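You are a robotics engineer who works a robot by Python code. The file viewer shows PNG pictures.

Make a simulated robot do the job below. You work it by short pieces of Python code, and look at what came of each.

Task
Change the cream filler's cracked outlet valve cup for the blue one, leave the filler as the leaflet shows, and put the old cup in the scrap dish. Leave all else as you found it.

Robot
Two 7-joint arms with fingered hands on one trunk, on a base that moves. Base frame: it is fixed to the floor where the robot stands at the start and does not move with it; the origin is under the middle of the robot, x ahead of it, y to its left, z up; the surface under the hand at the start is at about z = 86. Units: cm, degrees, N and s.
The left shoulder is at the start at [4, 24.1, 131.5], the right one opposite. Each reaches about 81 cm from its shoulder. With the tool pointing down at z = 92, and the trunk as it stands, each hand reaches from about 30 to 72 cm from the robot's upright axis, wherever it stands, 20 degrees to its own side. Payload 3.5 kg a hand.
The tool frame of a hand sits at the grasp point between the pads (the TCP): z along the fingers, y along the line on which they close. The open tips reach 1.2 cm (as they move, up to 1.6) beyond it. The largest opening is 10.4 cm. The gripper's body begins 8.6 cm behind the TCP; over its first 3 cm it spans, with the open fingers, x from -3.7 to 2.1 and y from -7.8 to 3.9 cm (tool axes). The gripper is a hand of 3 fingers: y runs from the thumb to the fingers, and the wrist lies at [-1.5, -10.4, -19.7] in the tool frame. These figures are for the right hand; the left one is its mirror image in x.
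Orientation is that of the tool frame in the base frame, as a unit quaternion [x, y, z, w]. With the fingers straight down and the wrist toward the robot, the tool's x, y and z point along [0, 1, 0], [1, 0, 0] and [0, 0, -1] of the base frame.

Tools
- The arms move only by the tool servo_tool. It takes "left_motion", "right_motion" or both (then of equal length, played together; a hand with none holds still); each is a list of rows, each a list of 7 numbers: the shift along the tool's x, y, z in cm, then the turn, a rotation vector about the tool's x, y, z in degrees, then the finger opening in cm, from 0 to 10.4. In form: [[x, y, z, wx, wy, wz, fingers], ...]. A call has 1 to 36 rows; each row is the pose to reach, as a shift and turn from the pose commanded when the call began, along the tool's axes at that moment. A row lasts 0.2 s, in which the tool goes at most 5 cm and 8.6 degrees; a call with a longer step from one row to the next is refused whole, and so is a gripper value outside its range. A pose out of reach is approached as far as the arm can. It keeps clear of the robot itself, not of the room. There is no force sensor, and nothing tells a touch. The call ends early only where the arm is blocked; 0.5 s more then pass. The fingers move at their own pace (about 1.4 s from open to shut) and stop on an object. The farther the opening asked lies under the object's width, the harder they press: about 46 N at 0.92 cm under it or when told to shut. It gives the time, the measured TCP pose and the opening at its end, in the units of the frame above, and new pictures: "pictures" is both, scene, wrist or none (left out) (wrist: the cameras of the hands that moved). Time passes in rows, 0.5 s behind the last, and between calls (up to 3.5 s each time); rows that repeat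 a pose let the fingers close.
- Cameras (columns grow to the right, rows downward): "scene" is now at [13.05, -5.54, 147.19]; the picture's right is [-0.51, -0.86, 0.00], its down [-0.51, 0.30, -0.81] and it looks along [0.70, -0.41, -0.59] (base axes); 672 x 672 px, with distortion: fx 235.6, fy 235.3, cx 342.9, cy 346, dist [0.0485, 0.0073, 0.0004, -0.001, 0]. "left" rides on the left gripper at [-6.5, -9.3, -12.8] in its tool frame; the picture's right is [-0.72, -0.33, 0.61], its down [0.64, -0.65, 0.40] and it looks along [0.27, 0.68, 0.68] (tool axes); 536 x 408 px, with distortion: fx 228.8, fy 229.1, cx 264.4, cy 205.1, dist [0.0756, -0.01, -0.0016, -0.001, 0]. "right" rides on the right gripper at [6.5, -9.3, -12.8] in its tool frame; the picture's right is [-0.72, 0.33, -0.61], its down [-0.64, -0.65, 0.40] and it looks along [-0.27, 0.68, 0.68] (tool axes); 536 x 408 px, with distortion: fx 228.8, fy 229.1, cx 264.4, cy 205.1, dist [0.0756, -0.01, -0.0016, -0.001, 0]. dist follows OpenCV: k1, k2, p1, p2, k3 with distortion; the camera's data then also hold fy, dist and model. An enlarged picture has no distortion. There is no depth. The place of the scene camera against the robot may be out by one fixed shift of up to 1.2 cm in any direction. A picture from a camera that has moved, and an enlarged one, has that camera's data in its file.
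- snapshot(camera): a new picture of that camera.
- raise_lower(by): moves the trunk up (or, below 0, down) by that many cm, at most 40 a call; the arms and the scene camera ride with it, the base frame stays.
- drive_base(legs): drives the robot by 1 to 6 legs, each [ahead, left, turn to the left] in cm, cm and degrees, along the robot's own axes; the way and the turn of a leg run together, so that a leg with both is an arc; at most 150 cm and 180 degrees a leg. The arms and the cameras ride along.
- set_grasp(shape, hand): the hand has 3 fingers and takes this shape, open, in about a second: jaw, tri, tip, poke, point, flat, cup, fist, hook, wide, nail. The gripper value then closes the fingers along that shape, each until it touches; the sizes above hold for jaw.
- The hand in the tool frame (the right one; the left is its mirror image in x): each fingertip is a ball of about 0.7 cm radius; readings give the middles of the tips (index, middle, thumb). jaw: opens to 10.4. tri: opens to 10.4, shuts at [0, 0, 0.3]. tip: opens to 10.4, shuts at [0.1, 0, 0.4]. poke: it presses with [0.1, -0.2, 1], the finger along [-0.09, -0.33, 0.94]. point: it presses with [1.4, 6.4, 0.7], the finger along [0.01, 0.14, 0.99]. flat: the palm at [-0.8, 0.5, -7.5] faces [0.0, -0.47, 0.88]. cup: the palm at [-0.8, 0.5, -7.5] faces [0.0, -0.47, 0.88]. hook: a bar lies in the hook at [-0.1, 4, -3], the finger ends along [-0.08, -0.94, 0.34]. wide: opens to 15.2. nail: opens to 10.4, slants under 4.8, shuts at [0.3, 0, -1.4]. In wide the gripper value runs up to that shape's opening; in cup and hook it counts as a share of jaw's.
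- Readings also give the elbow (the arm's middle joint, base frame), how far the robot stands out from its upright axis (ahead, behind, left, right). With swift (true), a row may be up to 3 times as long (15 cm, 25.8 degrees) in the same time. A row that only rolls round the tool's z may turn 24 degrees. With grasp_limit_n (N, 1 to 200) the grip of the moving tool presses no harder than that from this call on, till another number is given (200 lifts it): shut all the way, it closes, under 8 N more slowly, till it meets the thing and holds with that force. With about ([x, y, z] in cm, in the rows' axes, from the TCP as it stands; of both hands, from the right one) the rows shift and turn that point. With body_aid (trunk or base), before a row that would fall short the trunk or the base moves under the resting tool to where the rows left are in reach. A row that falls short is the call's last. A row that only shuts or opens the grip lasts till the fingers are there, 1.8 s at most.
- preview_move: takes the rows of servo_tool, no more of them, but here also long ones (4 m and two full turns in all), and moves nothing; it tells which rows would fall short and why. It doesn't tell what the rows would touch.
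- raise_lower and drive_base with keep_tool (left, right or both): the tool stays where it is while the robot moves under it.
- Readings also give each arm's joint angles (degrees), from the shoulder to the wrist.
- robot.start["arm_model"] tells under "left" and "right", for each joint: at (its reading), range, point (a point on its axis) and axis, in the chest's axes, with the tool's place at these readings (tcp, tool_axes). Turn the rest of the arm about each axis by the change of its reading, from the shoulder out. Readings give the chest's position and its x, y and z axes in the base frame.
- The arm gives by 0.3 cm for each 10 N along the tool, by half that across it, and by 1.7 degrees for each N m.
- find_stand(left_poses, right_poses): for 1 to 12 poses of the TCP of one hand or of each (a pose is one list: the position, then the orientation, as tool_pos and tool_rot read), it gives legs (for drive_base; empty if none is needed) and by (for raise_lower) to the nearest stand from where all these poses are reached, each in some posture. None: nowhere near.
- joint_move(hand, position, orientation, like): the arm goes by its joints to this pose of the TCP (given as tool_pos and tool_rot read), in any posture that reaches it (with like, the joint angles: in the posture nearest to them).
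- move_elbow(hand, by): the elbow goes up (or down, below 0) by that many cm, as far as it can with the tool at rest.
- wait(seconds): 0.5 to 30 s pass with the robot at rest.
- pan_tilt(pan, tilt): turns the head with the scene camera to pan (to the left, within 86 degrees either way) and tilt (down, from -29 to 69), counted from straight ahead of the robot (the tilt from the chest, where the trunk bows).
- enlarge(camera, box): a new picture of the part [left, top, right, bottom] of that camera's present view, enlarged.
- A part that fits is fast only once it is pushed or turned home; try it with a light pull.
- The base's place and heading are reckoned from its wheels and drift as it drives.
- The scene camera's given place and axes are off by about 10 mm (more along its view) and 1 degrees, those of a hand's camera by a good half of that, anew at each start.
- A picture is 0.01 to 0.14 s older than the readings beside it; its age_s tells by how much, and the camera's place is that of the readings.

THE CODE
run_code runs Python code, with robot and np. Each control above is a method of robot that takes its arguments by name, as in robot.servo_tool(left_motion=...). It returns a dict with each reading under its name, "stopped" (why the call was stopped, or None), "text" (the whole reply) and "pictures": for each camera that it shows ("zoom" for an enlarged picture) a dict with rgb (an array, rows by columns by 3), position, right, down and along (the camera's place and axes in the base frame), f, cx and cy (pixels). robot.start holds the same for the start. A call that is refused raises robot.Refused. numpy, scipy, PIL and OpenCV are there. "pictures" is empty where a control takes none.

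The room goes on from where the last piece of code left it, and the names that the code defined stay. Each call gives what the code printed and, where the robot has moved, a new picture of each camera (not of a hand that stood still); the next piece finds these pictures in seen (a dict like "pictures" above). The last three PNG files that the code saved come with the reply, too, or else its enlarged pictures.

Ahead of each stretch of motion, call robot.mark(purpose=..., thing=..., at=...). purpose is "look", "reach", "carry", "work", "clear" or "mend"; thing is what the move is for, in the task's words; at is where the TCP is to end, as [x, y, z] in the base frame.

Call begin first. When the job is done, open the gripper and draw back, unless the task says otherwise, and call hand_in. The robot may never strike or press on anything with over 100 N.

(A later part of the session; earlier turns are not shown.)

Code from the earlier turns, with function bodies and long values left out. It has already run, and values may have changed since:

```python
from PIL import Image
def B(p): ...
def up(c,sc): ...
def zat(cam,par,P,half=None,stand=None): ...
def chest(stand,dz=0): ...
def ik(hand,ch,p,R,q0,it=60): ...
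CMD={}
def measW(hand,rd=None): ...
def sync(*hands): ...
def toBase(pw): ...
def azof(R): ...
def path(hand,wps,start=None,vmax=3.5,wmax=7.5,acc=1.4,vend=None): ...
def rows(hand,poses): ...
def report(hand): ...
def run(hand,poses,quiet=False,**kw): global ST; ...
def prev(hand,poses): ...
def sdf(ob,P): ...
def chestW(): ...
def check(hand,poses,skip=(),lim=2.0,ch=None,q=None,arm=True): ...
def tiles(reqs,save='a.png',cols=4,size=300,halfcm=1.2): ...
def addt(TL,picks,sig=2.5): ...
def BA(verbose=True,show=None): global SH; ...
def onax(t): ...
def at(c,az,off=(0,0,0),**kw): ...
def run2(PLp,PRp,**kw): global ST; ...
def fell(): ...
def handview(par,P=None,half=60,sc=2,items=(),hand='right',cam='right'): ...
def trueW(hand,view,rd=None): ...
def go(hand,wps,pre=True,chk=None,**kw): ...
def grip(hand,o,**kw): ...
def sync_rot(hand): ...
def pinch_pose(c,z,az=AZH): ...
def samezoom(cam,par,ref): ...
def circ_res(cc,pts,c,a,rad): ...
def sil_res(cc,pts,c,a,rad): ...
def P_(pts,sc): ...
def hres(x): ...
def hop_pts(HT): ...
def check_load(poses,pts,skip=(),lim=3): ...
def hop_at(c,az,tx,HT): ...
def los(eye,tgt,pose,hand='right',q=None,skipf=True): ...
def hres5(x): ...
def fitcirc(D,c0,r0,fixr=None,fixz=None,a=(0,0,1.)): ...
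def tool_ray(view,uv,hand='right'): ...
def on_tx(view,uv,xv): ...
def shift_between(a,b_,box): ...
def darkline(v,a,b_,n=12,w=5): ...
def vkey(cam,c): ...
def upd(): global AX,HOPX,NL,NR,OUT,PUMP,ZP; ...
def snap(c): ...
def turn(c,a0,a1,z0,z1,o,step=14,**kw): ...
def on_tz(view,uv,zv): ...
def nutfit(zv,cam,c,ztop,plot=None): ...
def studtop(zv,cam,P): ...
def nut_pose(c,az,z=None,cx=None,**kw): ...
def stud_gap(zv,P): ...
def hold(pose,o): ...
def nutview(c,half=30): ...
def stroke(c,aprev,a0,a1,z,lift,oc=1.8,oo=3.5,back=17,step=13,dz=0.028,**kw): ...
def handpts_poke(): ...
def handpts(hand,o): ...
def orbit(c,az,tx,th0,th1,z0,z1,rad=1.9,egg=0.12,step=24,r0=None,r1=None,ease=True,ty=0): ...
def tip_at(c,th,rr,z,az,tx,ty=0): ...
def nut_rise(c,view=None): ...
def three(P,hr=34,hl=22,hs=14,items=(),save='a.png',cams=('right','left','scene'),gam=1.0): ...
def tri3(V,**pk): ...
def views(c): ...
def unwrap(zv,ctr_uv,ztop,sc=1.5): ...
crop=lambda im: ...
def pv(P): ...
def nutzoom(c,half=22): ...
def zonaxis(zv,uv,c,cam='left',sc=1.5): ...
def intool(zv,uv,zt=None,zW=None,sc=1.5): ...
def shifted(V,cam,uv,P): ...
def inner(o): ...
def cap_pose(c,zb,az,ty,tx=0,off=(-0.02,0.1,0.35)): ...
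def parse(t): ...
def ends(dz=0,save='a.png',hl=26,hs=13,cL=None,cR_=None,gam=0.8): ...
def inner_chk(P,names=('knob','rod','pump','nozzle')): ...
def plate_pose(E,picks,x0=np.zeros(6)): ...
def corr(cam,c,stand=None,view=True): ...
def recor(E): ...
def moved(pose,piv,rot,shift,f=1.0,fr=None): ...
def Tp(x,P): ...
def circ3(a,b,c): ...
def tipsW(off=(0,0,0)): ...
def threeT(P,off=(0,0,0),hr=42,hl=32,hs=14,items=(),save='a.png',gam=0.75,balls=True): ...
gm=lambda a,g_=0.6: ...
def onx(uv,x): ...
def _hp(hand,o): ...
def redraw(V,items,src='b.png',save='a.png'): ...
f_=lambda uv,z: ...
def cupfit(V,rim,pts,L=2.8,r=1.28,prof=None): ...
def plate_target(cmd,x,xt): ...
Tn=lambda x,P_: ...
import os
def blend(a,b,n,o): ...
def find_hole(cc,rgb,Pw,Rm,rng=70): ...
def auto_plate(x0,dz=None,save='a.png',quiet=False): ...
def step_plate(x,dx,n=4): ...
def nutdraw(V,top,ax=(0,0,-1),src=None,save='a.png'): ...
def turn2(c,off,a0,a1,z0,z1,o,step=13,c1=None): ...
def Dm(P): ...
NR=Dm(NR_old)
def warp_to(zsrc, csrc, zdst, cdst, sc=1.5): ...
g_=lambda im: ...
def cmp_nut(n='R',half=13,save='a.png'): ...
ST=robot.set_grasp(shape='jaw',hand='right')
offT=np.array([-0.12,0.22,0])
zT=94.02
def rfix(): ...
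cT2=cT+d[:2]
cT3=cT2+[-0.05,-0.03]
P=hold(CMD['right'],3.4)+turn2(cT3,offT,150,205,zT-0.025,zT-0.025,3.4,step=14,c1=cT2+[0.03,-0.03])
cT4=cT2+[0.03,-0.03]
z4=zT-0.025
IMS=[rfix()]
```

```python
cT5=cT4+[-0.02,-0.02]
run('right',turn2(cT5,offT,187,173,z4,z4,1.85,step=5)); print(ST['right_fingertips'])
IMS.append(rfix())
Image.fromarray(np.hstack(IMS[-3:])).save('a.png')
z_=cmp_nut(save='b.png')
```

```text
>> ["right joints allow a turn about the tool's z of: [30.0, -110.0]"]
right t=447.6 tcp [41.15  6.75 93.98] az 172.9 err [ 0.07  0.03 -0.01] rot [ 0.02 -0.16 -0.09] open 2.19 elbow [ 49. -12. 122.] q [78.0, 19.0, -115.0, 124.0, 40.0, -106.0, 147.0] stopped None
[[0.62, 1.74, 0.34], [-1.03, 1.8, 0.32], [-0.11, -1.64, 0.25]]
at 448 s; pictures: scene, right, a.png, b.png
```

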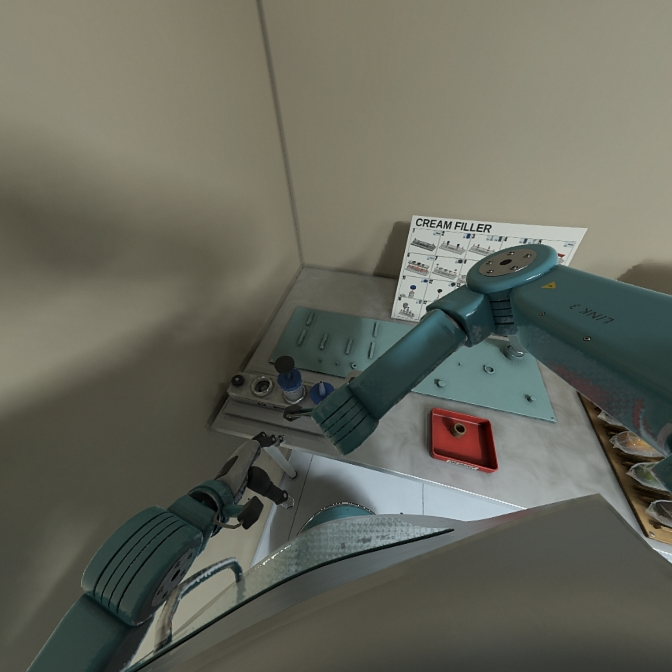

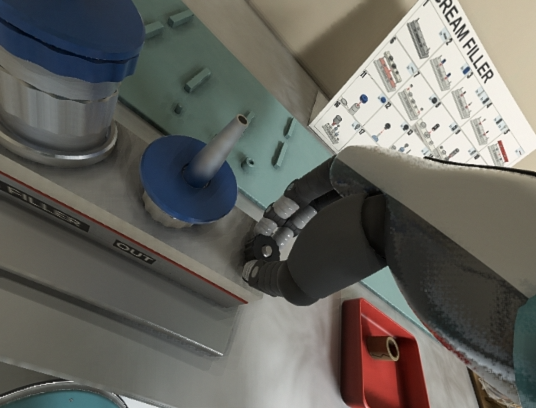

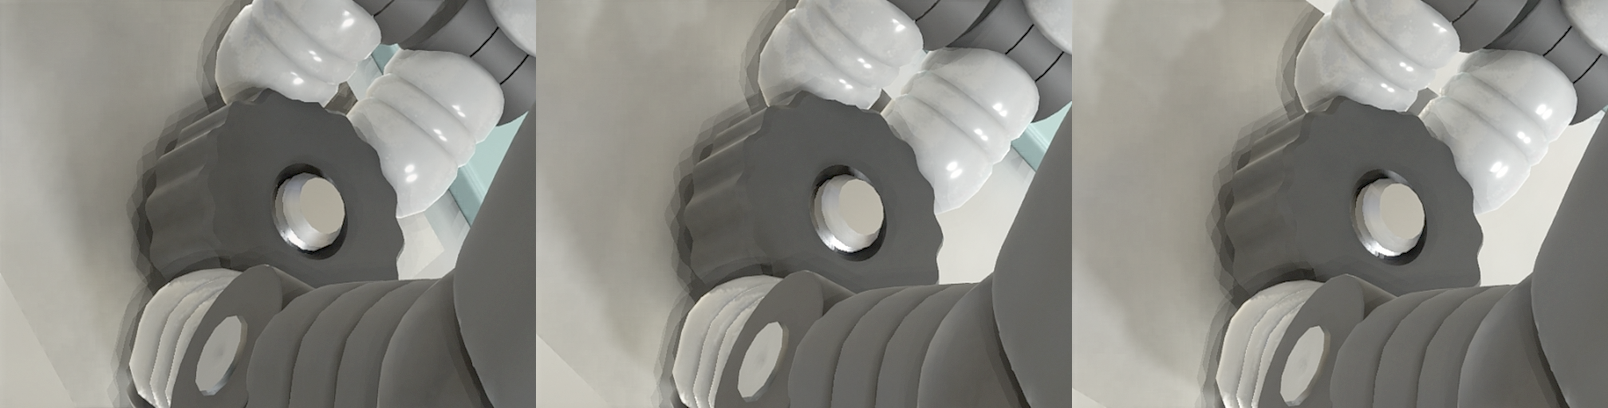

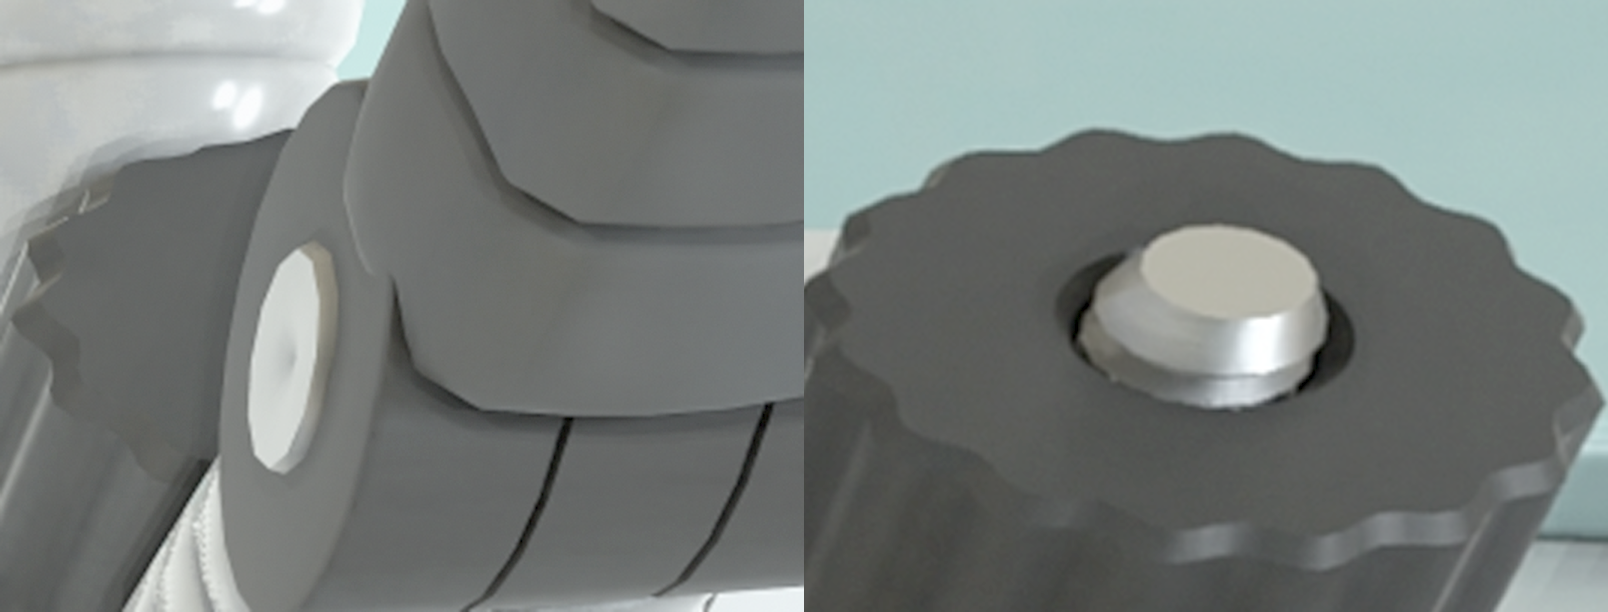

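```python
run('right',turn2(cT5,offT,173,153,z4,z4,1.85,step=5)); print(ST['right_fingertips'])
IMS.append(rfix())
Image.fromarray(np.hstack(IMS[-3:])).save('a.png')
```

```text
>> ["right joints allow a turn about the tool's z of: [10.0, -130.0]"]
right t=449.3 tcp [41.18  6.77 94.  ] az 153.3 err [ 0.04 -0.01  0.01] rot [-0.01 -0.32  0.29] open 2.19 elbow [ 48. -11. 120.] q [73.0, 16.0, -108.0, 116.0, 49.0, -114.0, 159.0] stopped None
[[0.62, 1.74, 0.34], [-1.03, 1.8, 0.32], [-0.11, -1.64, 0.25]]
at 449 s; pictures: scene, right, a.png
```

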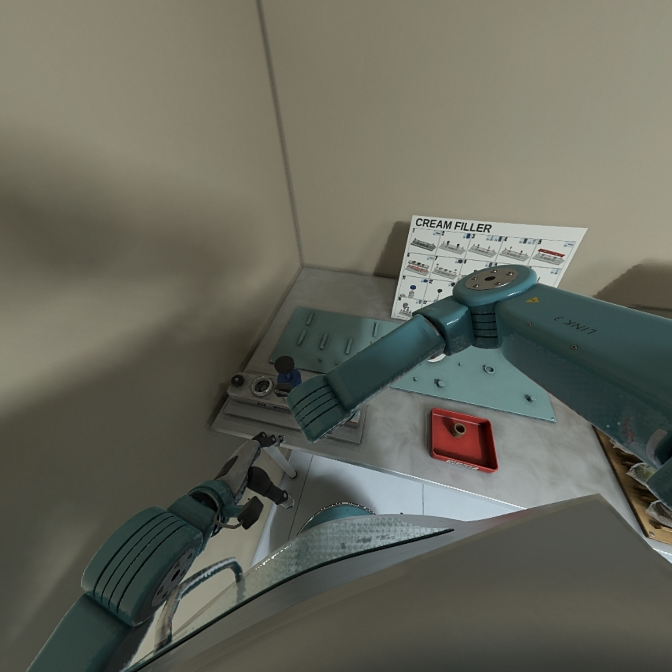

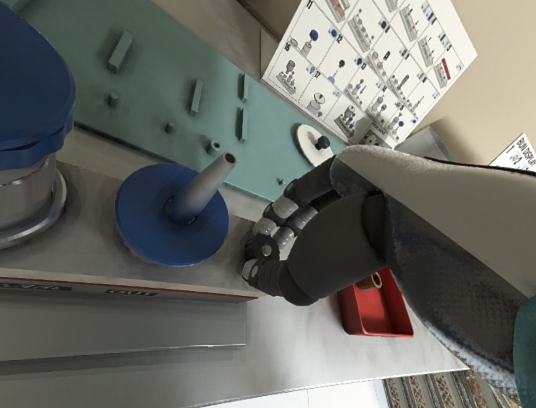

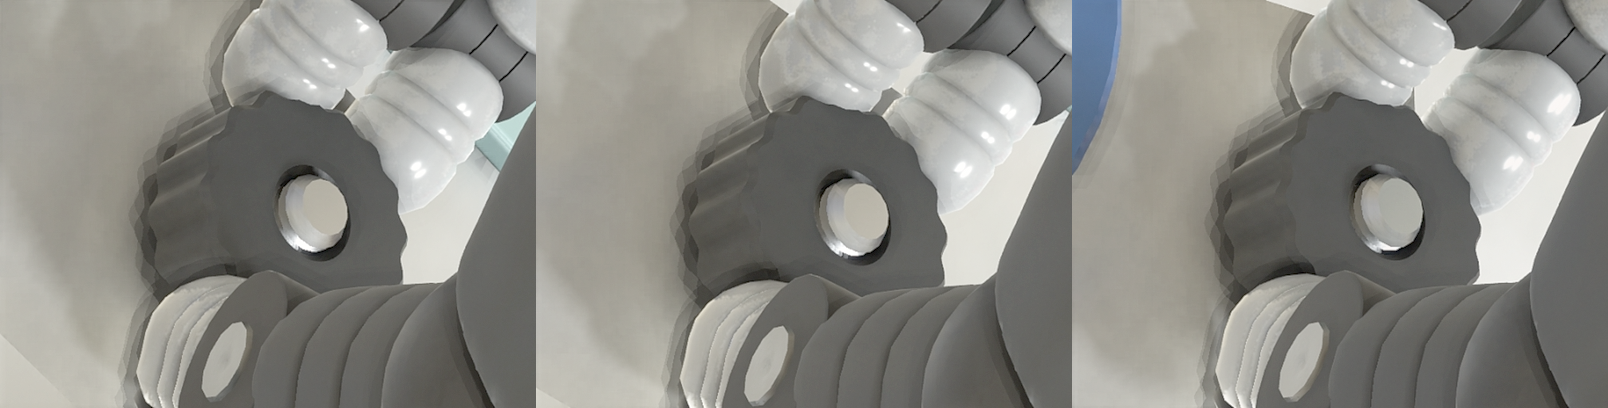

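```python
cT6=cT2+[0.05,-0.03]
P=hold(CMD['right'],3.45)+turn2(cT5,offT,153,222,z4,z4,3.45,step=15,c1=cT6)
check('right',P); run('right',P)
z_=cmp_nut(save='a.png')
```

```text
6 rows; clearances {'nutR': (0.23, 'fing', 0), 'body': (0.22, 'fing', 0), 'disc': (0.94, 'fing', 5), 'union': (1.87, 'fing', 5)} ik err 0.01 end q [93.0, 29.0, -135.0, 134.0, 16.0, -72.0, 117.0]
>> ["right joints allow a turn about the tool's z of: [80.0, -60.0]"]
right t=452.4 tcp [41.11  6.37 93.8 ] az 221.9 err [ 0.03 -0.16 -0.19] rot [-0.18 -0.31 -0.09] open 3.5 elbow [ 51. -20. 127.] q [86.0, 34.0, -128.0, 134.0, 16.0, -75.0, 110.0] stopped None
at 452 s; pictures: scene, right, a.png
```

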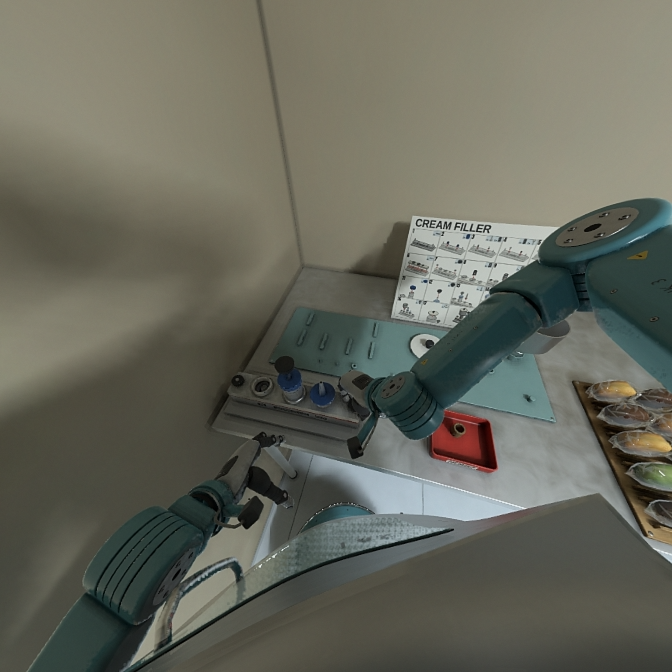

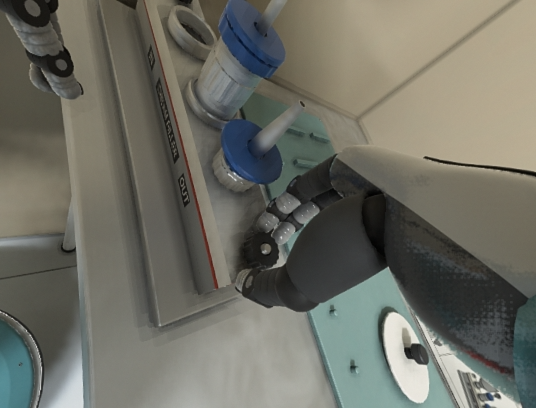

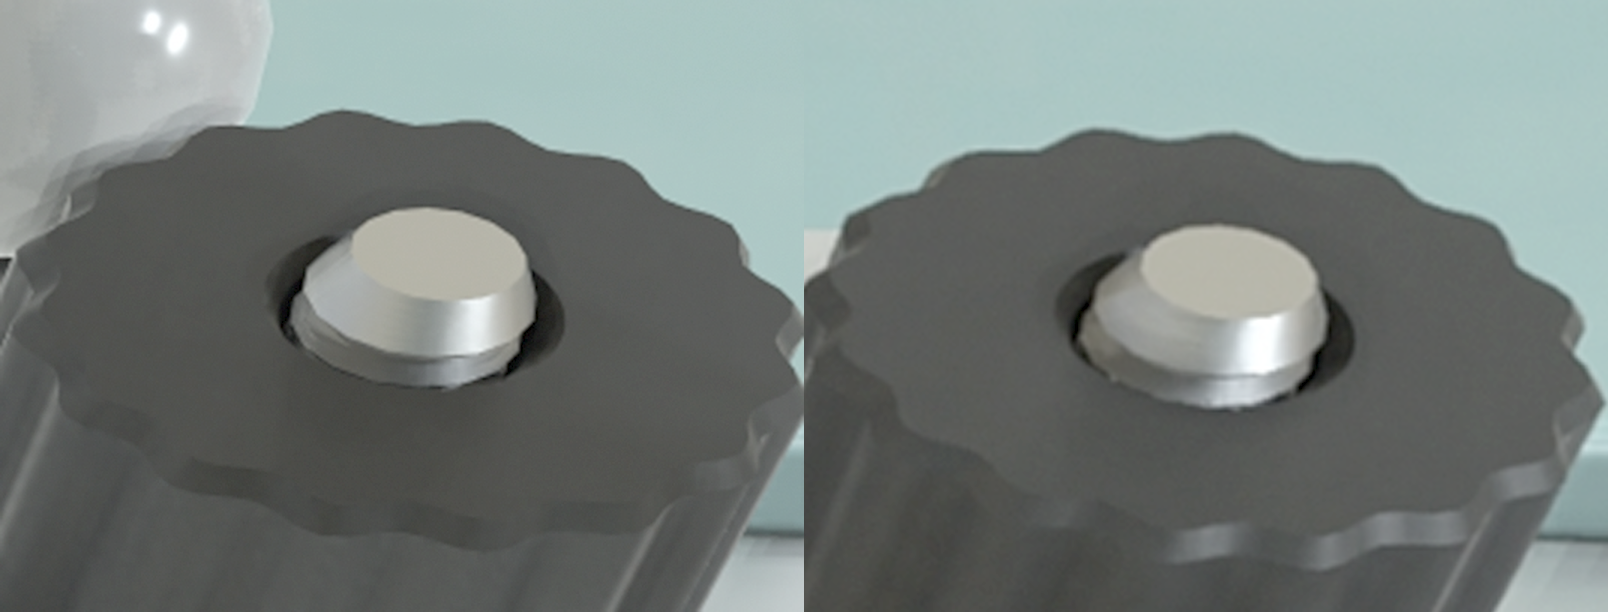

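```python
z4=zT+0.03
g=at((cT6[0],cT6[1],z4),222,offT)
run('right',[(g['p'],g['R'],3.0),(g['p'],g['R'],1.85),(g['p'],g['R'],1.85)]); print(ST['right_fingertips'])
IMS=[rfix()]; ZA=[g_(up(zat('left',snap('left'),B((NR[0],NR[1],94.1)),half=16),1.0))]
run('right',turn2(cT6,offT,222,208,z4,z4,1.85,step=5)); print(ST['right_fingertips'])
IMS.append(rfix()); ZA.append(g_(up(zat('left',snap('left'),B((NR[0],NR[1],94.1)),half=16),1.0)))
Image.fromarray(np.vstack([np.hstack(IMS[-3:]),np.hstack(ZA[-3:])])).save('a.png')
```

```text
>> ["right joints allow a turn about the tool's z of: [80.0, -60.0]"]
right t=454.3 tcp [41.02  6.38 93.99] az 221.9 err [-0.06 -0.15 -0.06] rot [-0.18 -0.31 -0.09] open 1.94 elbow [ 51. -20. 126.] q [84.0, 35.0, -126.0, 134.0, 16.0, -75.0, 108.0] stopped None
[[0.69, 1.83, 0.41], [-1.12, 1.7, 0.29], [0.14, -1.71, 0.28]]
>> ["right joints allow a turn about the tool's z of: [70.0, -80.0]"]
right t=455.4 tcp [41.1   6.63 93.91] az 208.2 err [ 0.03  0.03 -0.14] rot [-0.07 -0.22  0.23] open 2.14 elbow [ 50. -18. 124.] q [79.0, 31.0, -121.0, 132.0, 20.0, -87.0, 116.0] stopped None
[[0.61, 1.68, 0.26], [-1.12, 1.7, 0.29], [-0.23, -1.73, 0.29]]
at 455 s; pictures: scene, right, a.png
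```

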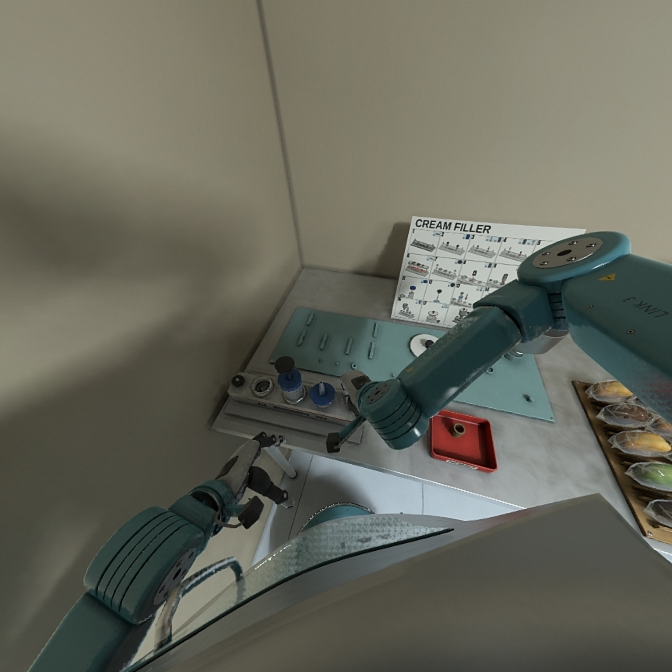

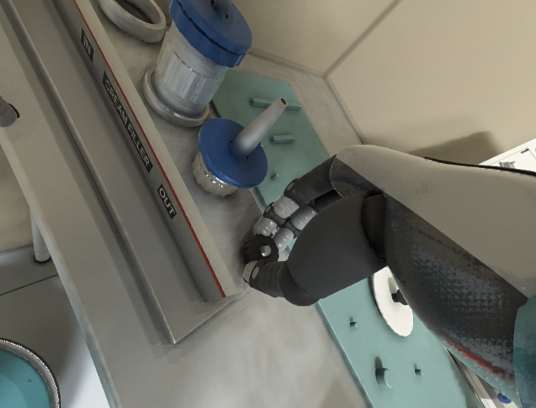

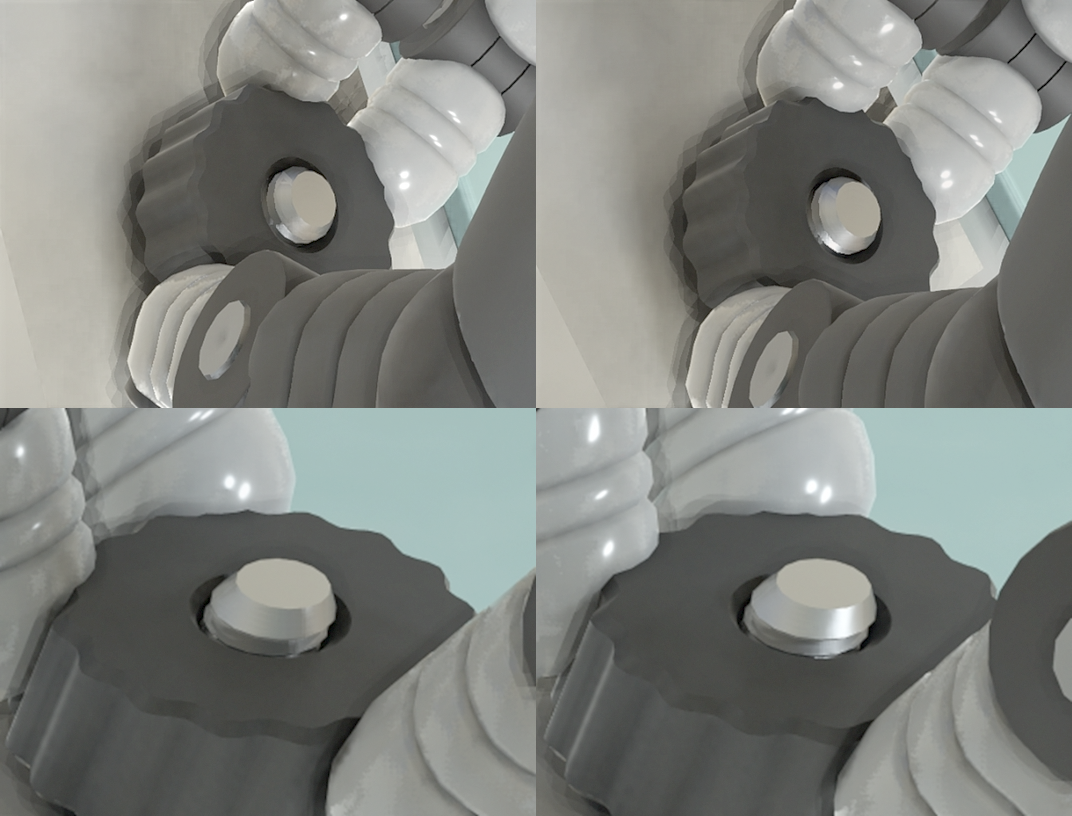

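```python
run('right',turn2(cT6,offT,208,196,z4,z4,1.85,step=4,c1=cT6+[-0.03,-0.02])); print(ST['right_fingertips'])
IMS.append(rfix()); ZA.append(g_(up(zat('left',snap('left'),B((NR[0],NR[1],94.1)),half=16),1.0)))
Image.fromarray(np.vstack([np.hstack(IMS[-3:]),np.hstack(ZA[-3:])])).save('a.png')
```

```text
>> ["right joints allow a turn about the tool's z of: [50.0, -90.0]"]
right t=456.5 tcp [41.11  6.61 93.94] az 196.2 err [ 0.06 -0.02 -0.11] rot [ 0.01 -0.26  0.22] open 2.08 elbow [ 50. -17. 122.] q [76.0, 28.0, -117.0, 131.0, 24.0, -97.0, 125.0] stopped None
[[0.67, 1.68, 0.42], [-1.03, 1.75, 0.44], [-0.1, -1.56, 0.29]]
at 457 s; pictures: scene, right, a.png
```

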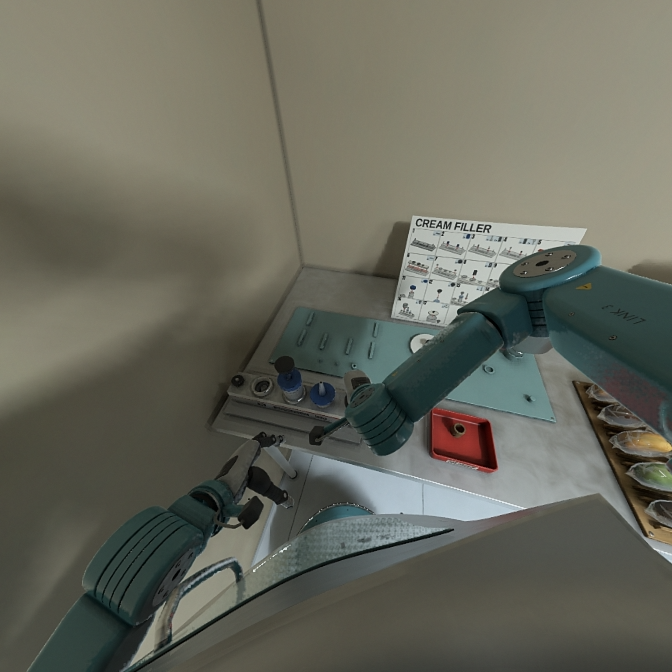

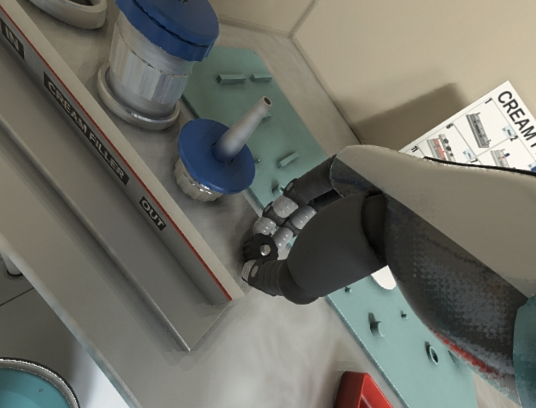

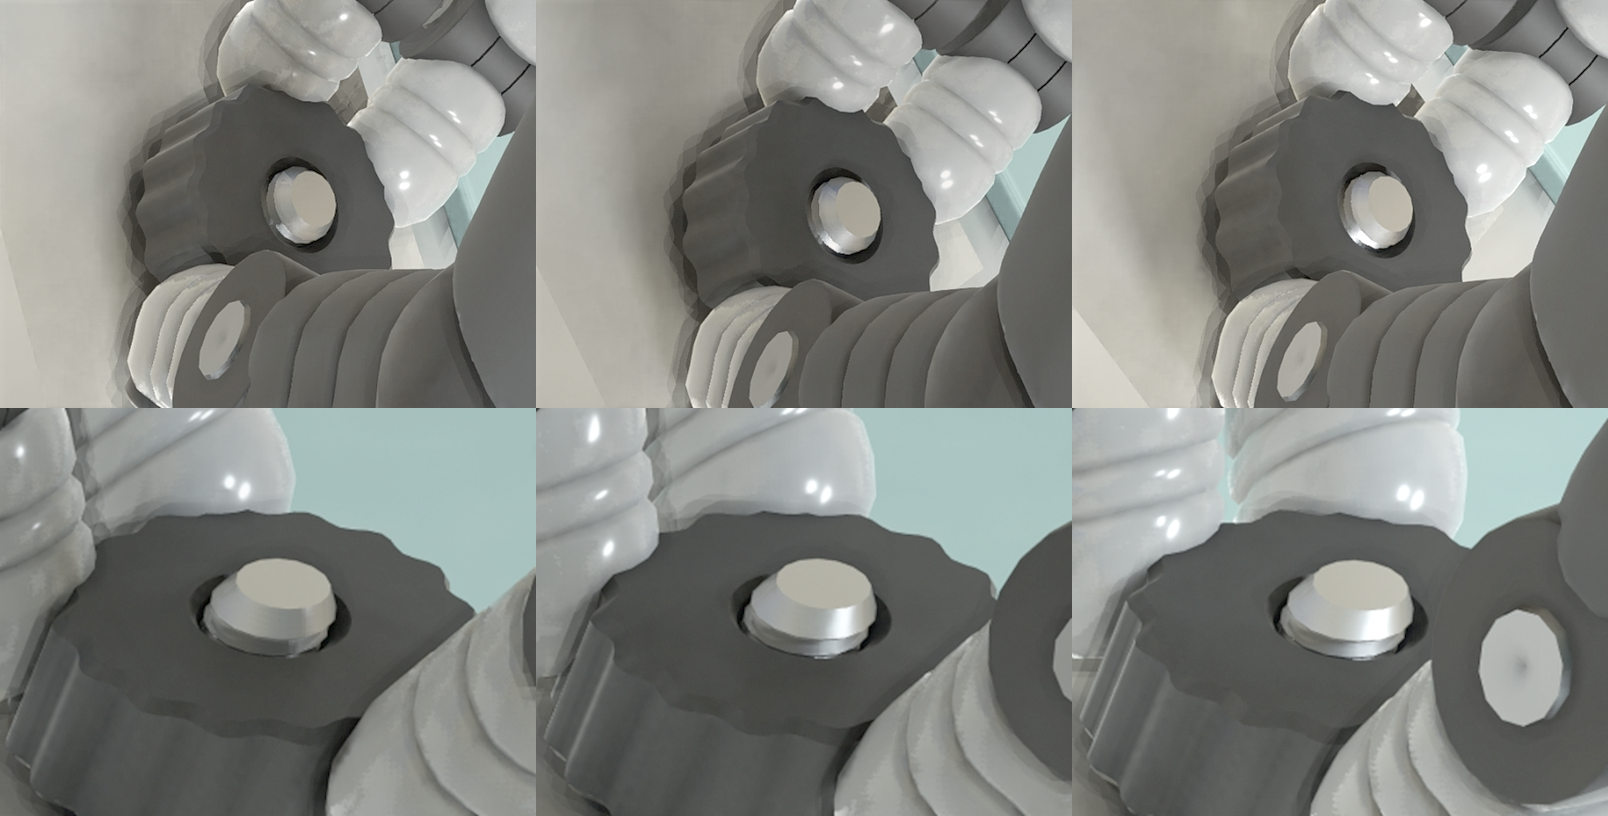

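```python
cT7=cT6+[-0.03,-0.02]
run('right',turn2(cT7,offT,196,182,z4,z4,1.85,step=5)); print(ST['right_fingertips'])
IMS.append(rfix())
Image.fromarray(np.hstack(IMS[-3:])).save('a.png')
```

```text
>> ["right joints allow a turn about the tool's z of: [40.0, -100.0]"]
right t=457.6 tcp [40.95  6.74 94.1 ] az 182.5 err [-0.11  0.05  0.05] rot [ 0.1  -0.06  0.48] open 2.09 elbow [ 49. -15. 121.] q [73.0, 24.0, -112.0, 127.0, 30.0, -106.0, 134.0] stopped None
[[0.52, 1.7, 0.44], [-1.03, 1.75, 0.44], [-0.15, -1.83, 0.27]]
at 458 s; pictures: scene, right, a.png
```

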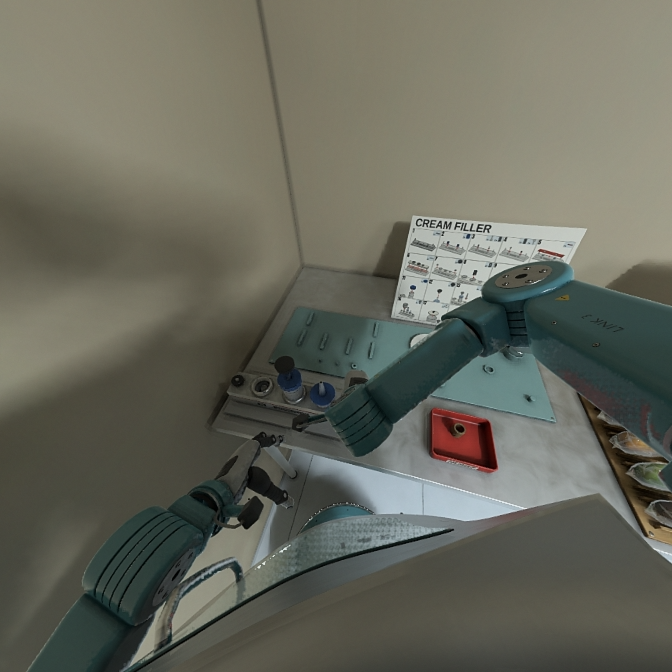

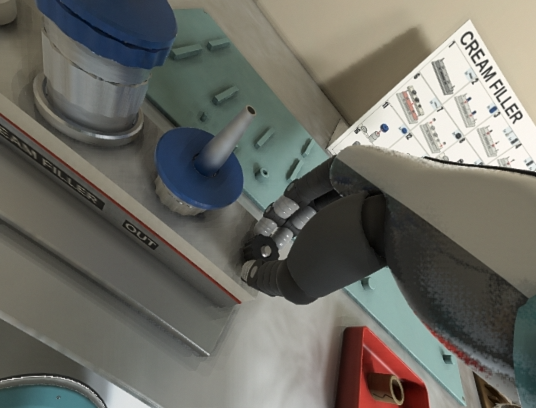

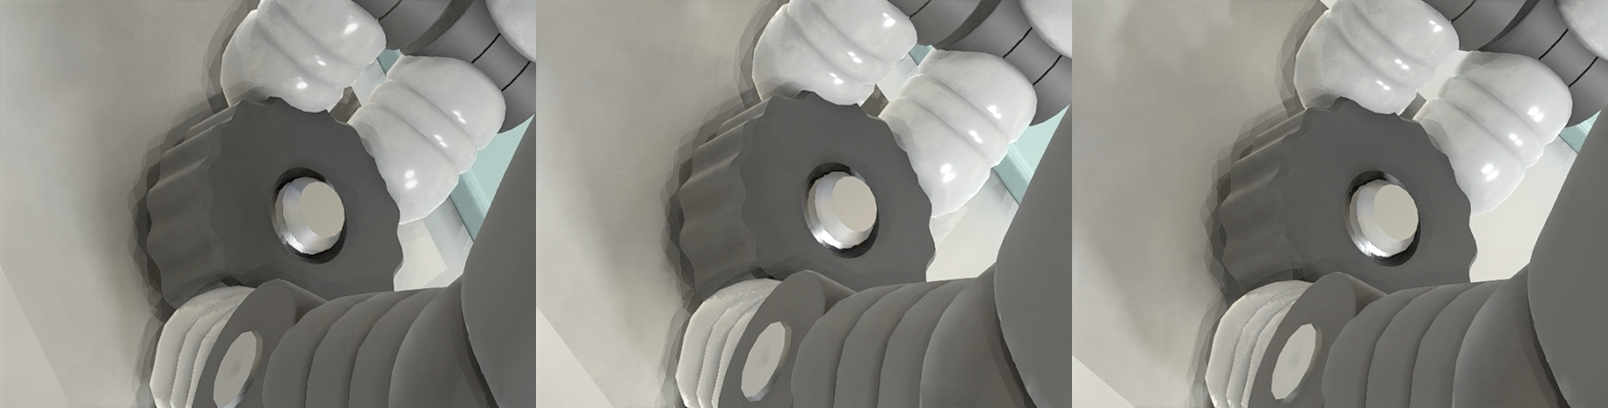

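```python
for a0,a1 in ((182,167),(167,152)):
    run('right',turn2(cT7,offT,a0,a1,z4,z4,1.85,step=5)); ft=np.array(ST['right_fingertips']); print(ft.tolist())
    IMS.append(rfix())
    if ft[2,0]<-0.38 or ft[0,0]>0.95 or ft[1,0]>-0.8: break
Image.fromarray(np.hstack(IMS[-3:])).save('a.png')
```

```text
>> ["right joints allow a turn about the tool's z of: [30.0, -120.0]"]
right t=458.7 tcp [41.18  6.73 93.94] az 167.2 err [ 0.07 -0.01 -0.11] rot [0.07 0.09 0.22] open 2.06 elbow [ 48. -14. 119.] q [69.0, 21.0, -106.0, 122.0, 37.0, -114.0, 144.0] stopped None
[[0.52, 1.7, 0.44], [-1.03, 1.75, 0.44], [0.01, -1.75, 0.25]]
>> ["right joints allow a turn about the tool's z of: [10.0, -130.0]"]
right t=459.8 tcp [41.2   7.03 94.03] az 152.3 err [ 0.05  0.25 -0.02] rot [-0.01 -0.49  0.31] open 2.0 elbow [ 48. -11. 120.] q [71.0, 16.0, -106.0, 116.0, 48.0, -116.0, 159.0] stopped None
[[0.66, 1.49, 0.37], [-1.07, 1.92, 0.41], [0.36, -1.59, 0.16]]
at 460 s; pictures: scene, right, a.png
```

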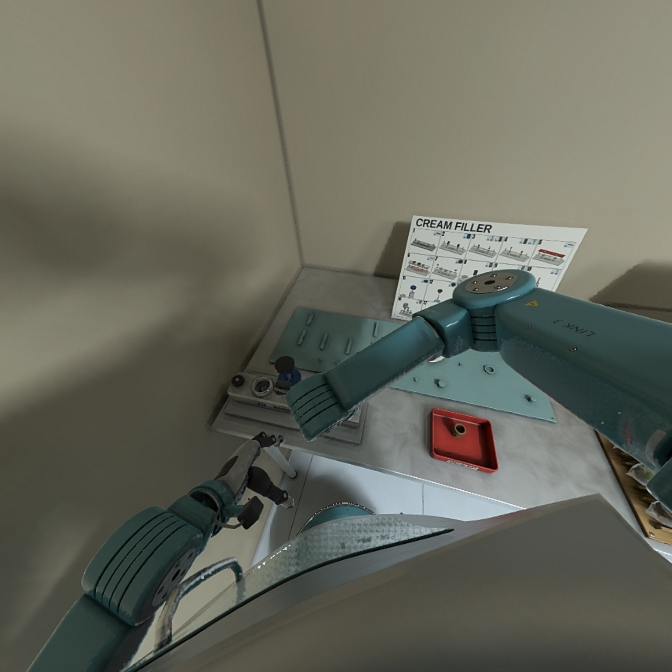

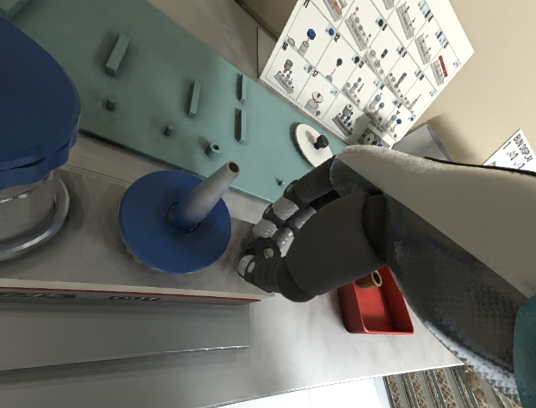

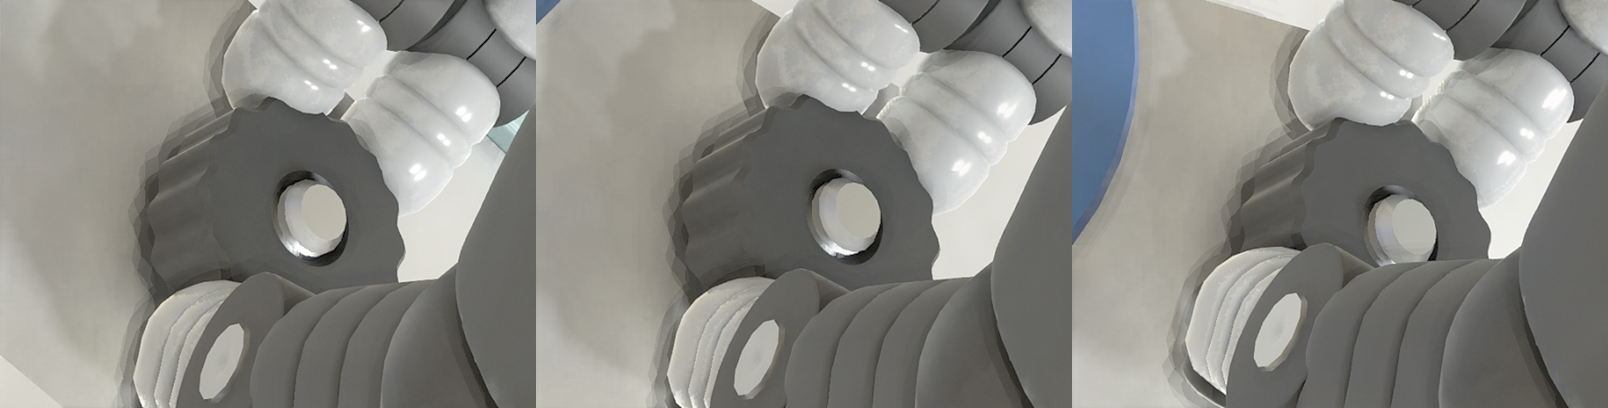

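```python
P=hold(CMD['right'],3.5)+turn2(cT7,offT,152,212,z4,z4,3.5,step=15,c1=cT6+[0.03,0.02])
check('right',P); run('right',P)
z_=cmp_nut(save='a.png'); z2_=cmp_nut('L',half=12,save='b.png')
Image.fromarray(np.vstack([np.array(Image.open('a.png')),np.array(Image.open('b.png'))])).save('a.png'); os.remove('b.png')
```

```text
5 rows; clearances {'nutR': (0.26, 'fing', 0), 'body': (0.28, 'fing', 0), 'disc': (1.6, 'fing', 4)} ik err 0.01 end q [90.0, 27.0, -132.0, 133.0, 21.0, -80.0, 124.0]
>> ["right joints allow a turn about the tool's z of: [70.0, -70.0]"]
right t=462.1 tcp [41.01  6.48 94.1 ] az 212.2 err [-0.09 -0.12  0.05] rot [-0.07 -0.22  0.2 ] open 3.57 elbow [ 51. -18. 126.] q [85.0, 30.0, -127.0, 133.0, 19.0, -82.0, 118.0] stopped None
at 462 s; pictures: scene, right, a.png
```

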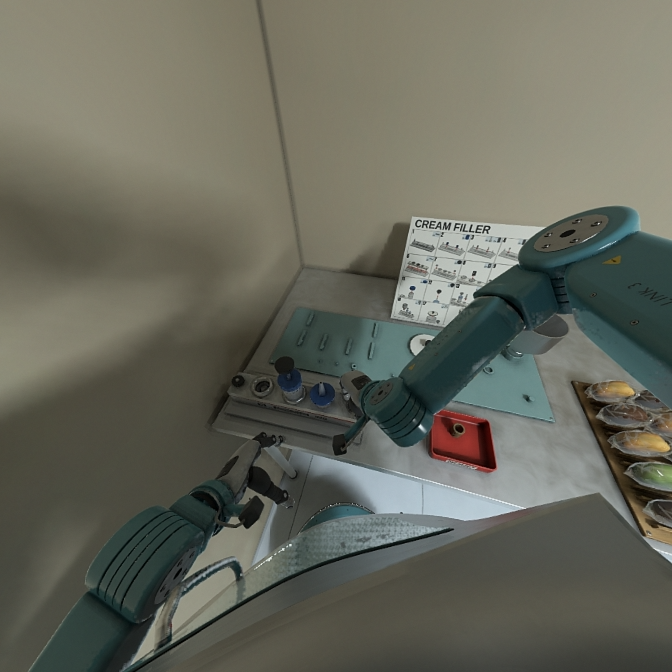

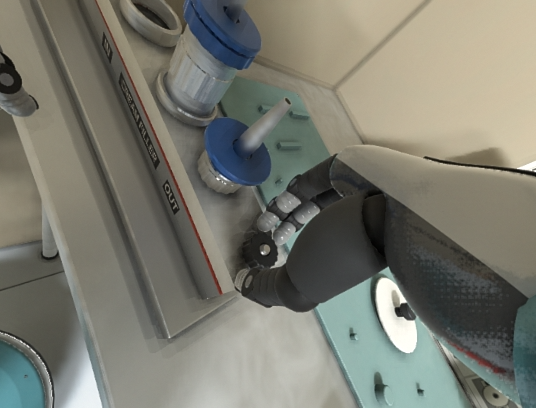

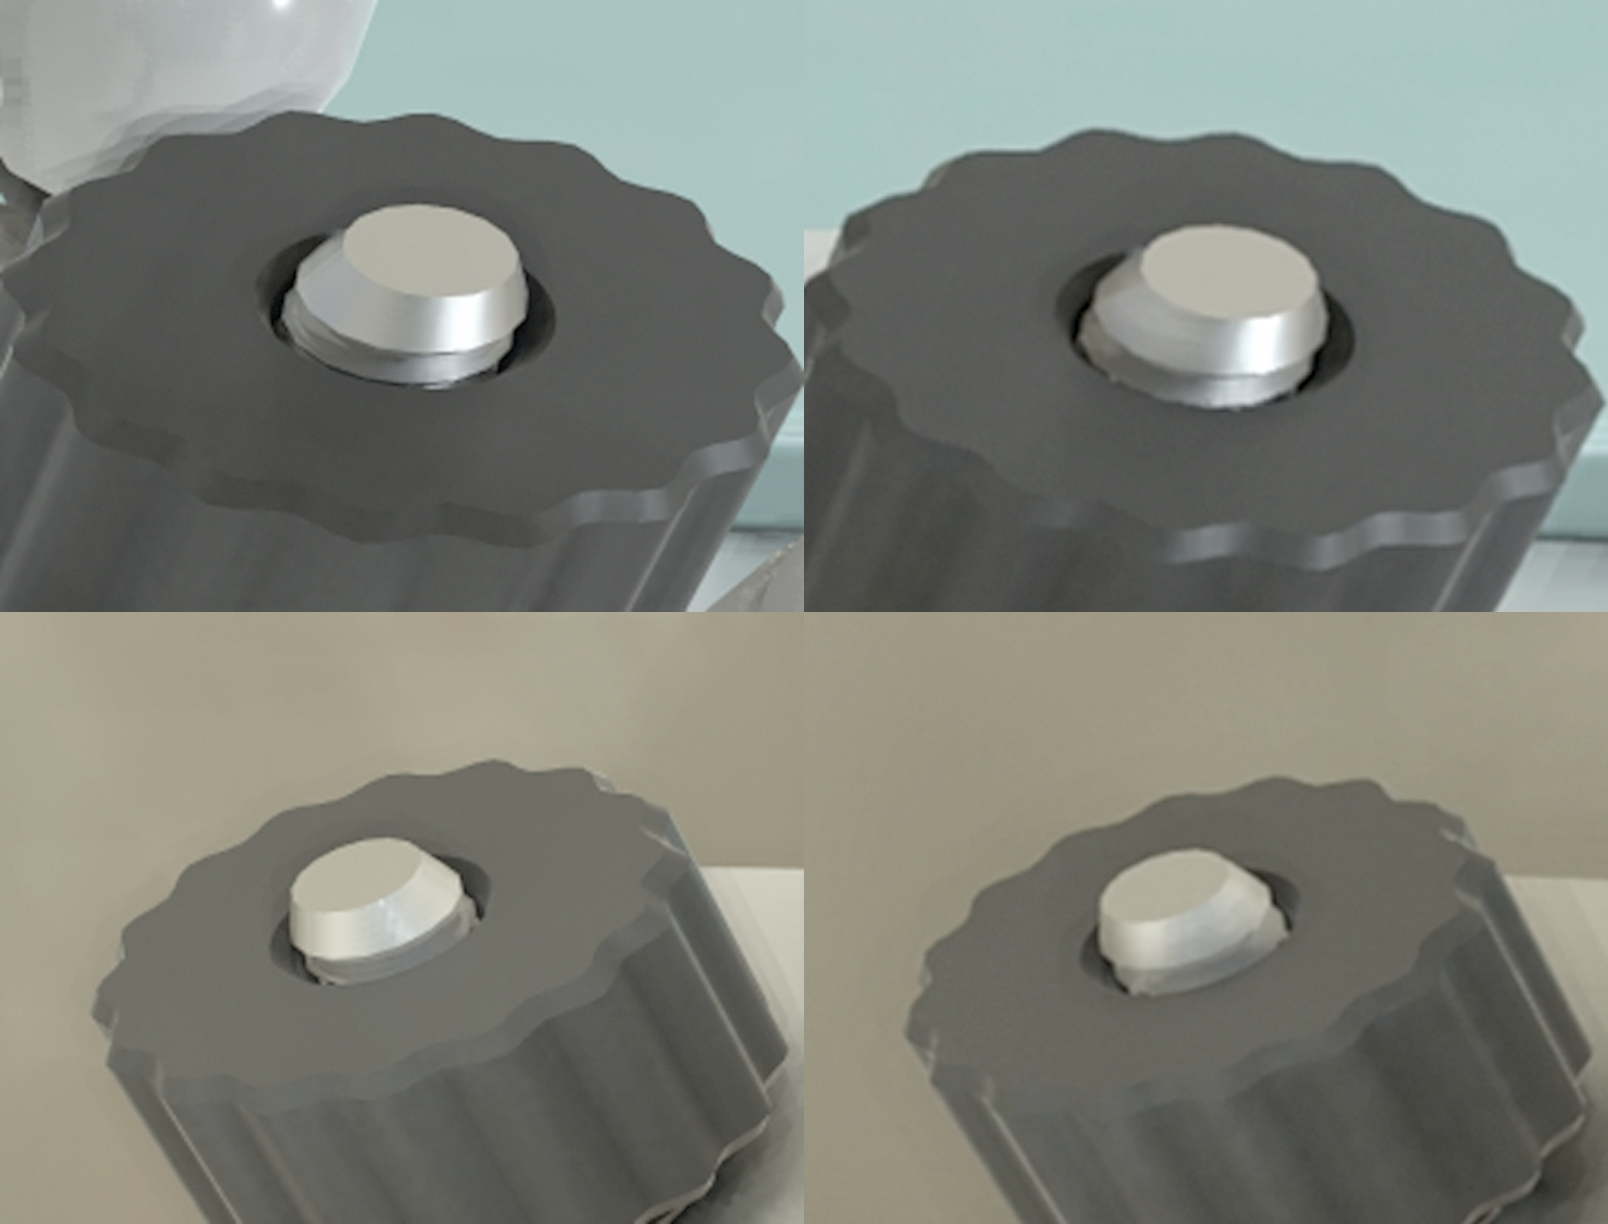

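```python
cT8=cT6+[0.03,0.02]
run('right',hold(CMD['right'],1.85)*2); print(ST['right_fingertips'])
lz=lambda:g_(up(zat('left',snap('left'),B((NR[0],NR[1],94.1)),half=16),1.0))
IMS=[rfix()]; ZA=[lz()]
run('right',turn2(cT8,offT,212,202,z4,z4,1.85,step=4)); print(ST['right_fingertips'])
IMS.append(rfix()); ZA.append(lz())
Image.fromarray(np.vstack([np.hstack(IMS[-3:]),np.hstack(ZA[-3:])])).save('a.png')
```

```text
>> ["right joints allow a turn about the tool's z of: [70.0, -70.0]"]
right t=463.6 tcp [41.02  6.52 94.09] az 212.0 err [-0.08 -0.08  0.04] rot [-0.1  -0.33  0.04] open 1.98 elbow [ 51. -18. 126.] q [85.0, 30.0, -127.0, 133.0, 19.0, -82.0, 118.0] stopped None
[[0.57, 1.7, 0.39], [-1.16, 1.75, 0.26], [0.13, -1.7, 0.24]]
>> ["right joints allow a turn about the tool's z of: [60.0, -80.0]"]
right t=464.7 tcp [40.87  6.51 94.06] az 202.2 err [-0.23 -0.13  0.01] rot [-0.04 -0.11  0.23] open 2.08 elbow [ 50. -17. 125.] q [81.0, 28.0, -123.0, 132.0, 23.0, -90.0, 124.0] stopped None
[[0.57, 1.7, 0.39], [-1.08, 1.66, 0.41], [-0.07, -1.81, 0.23]]
at 465 s; pictures: scene, right, a.png
```

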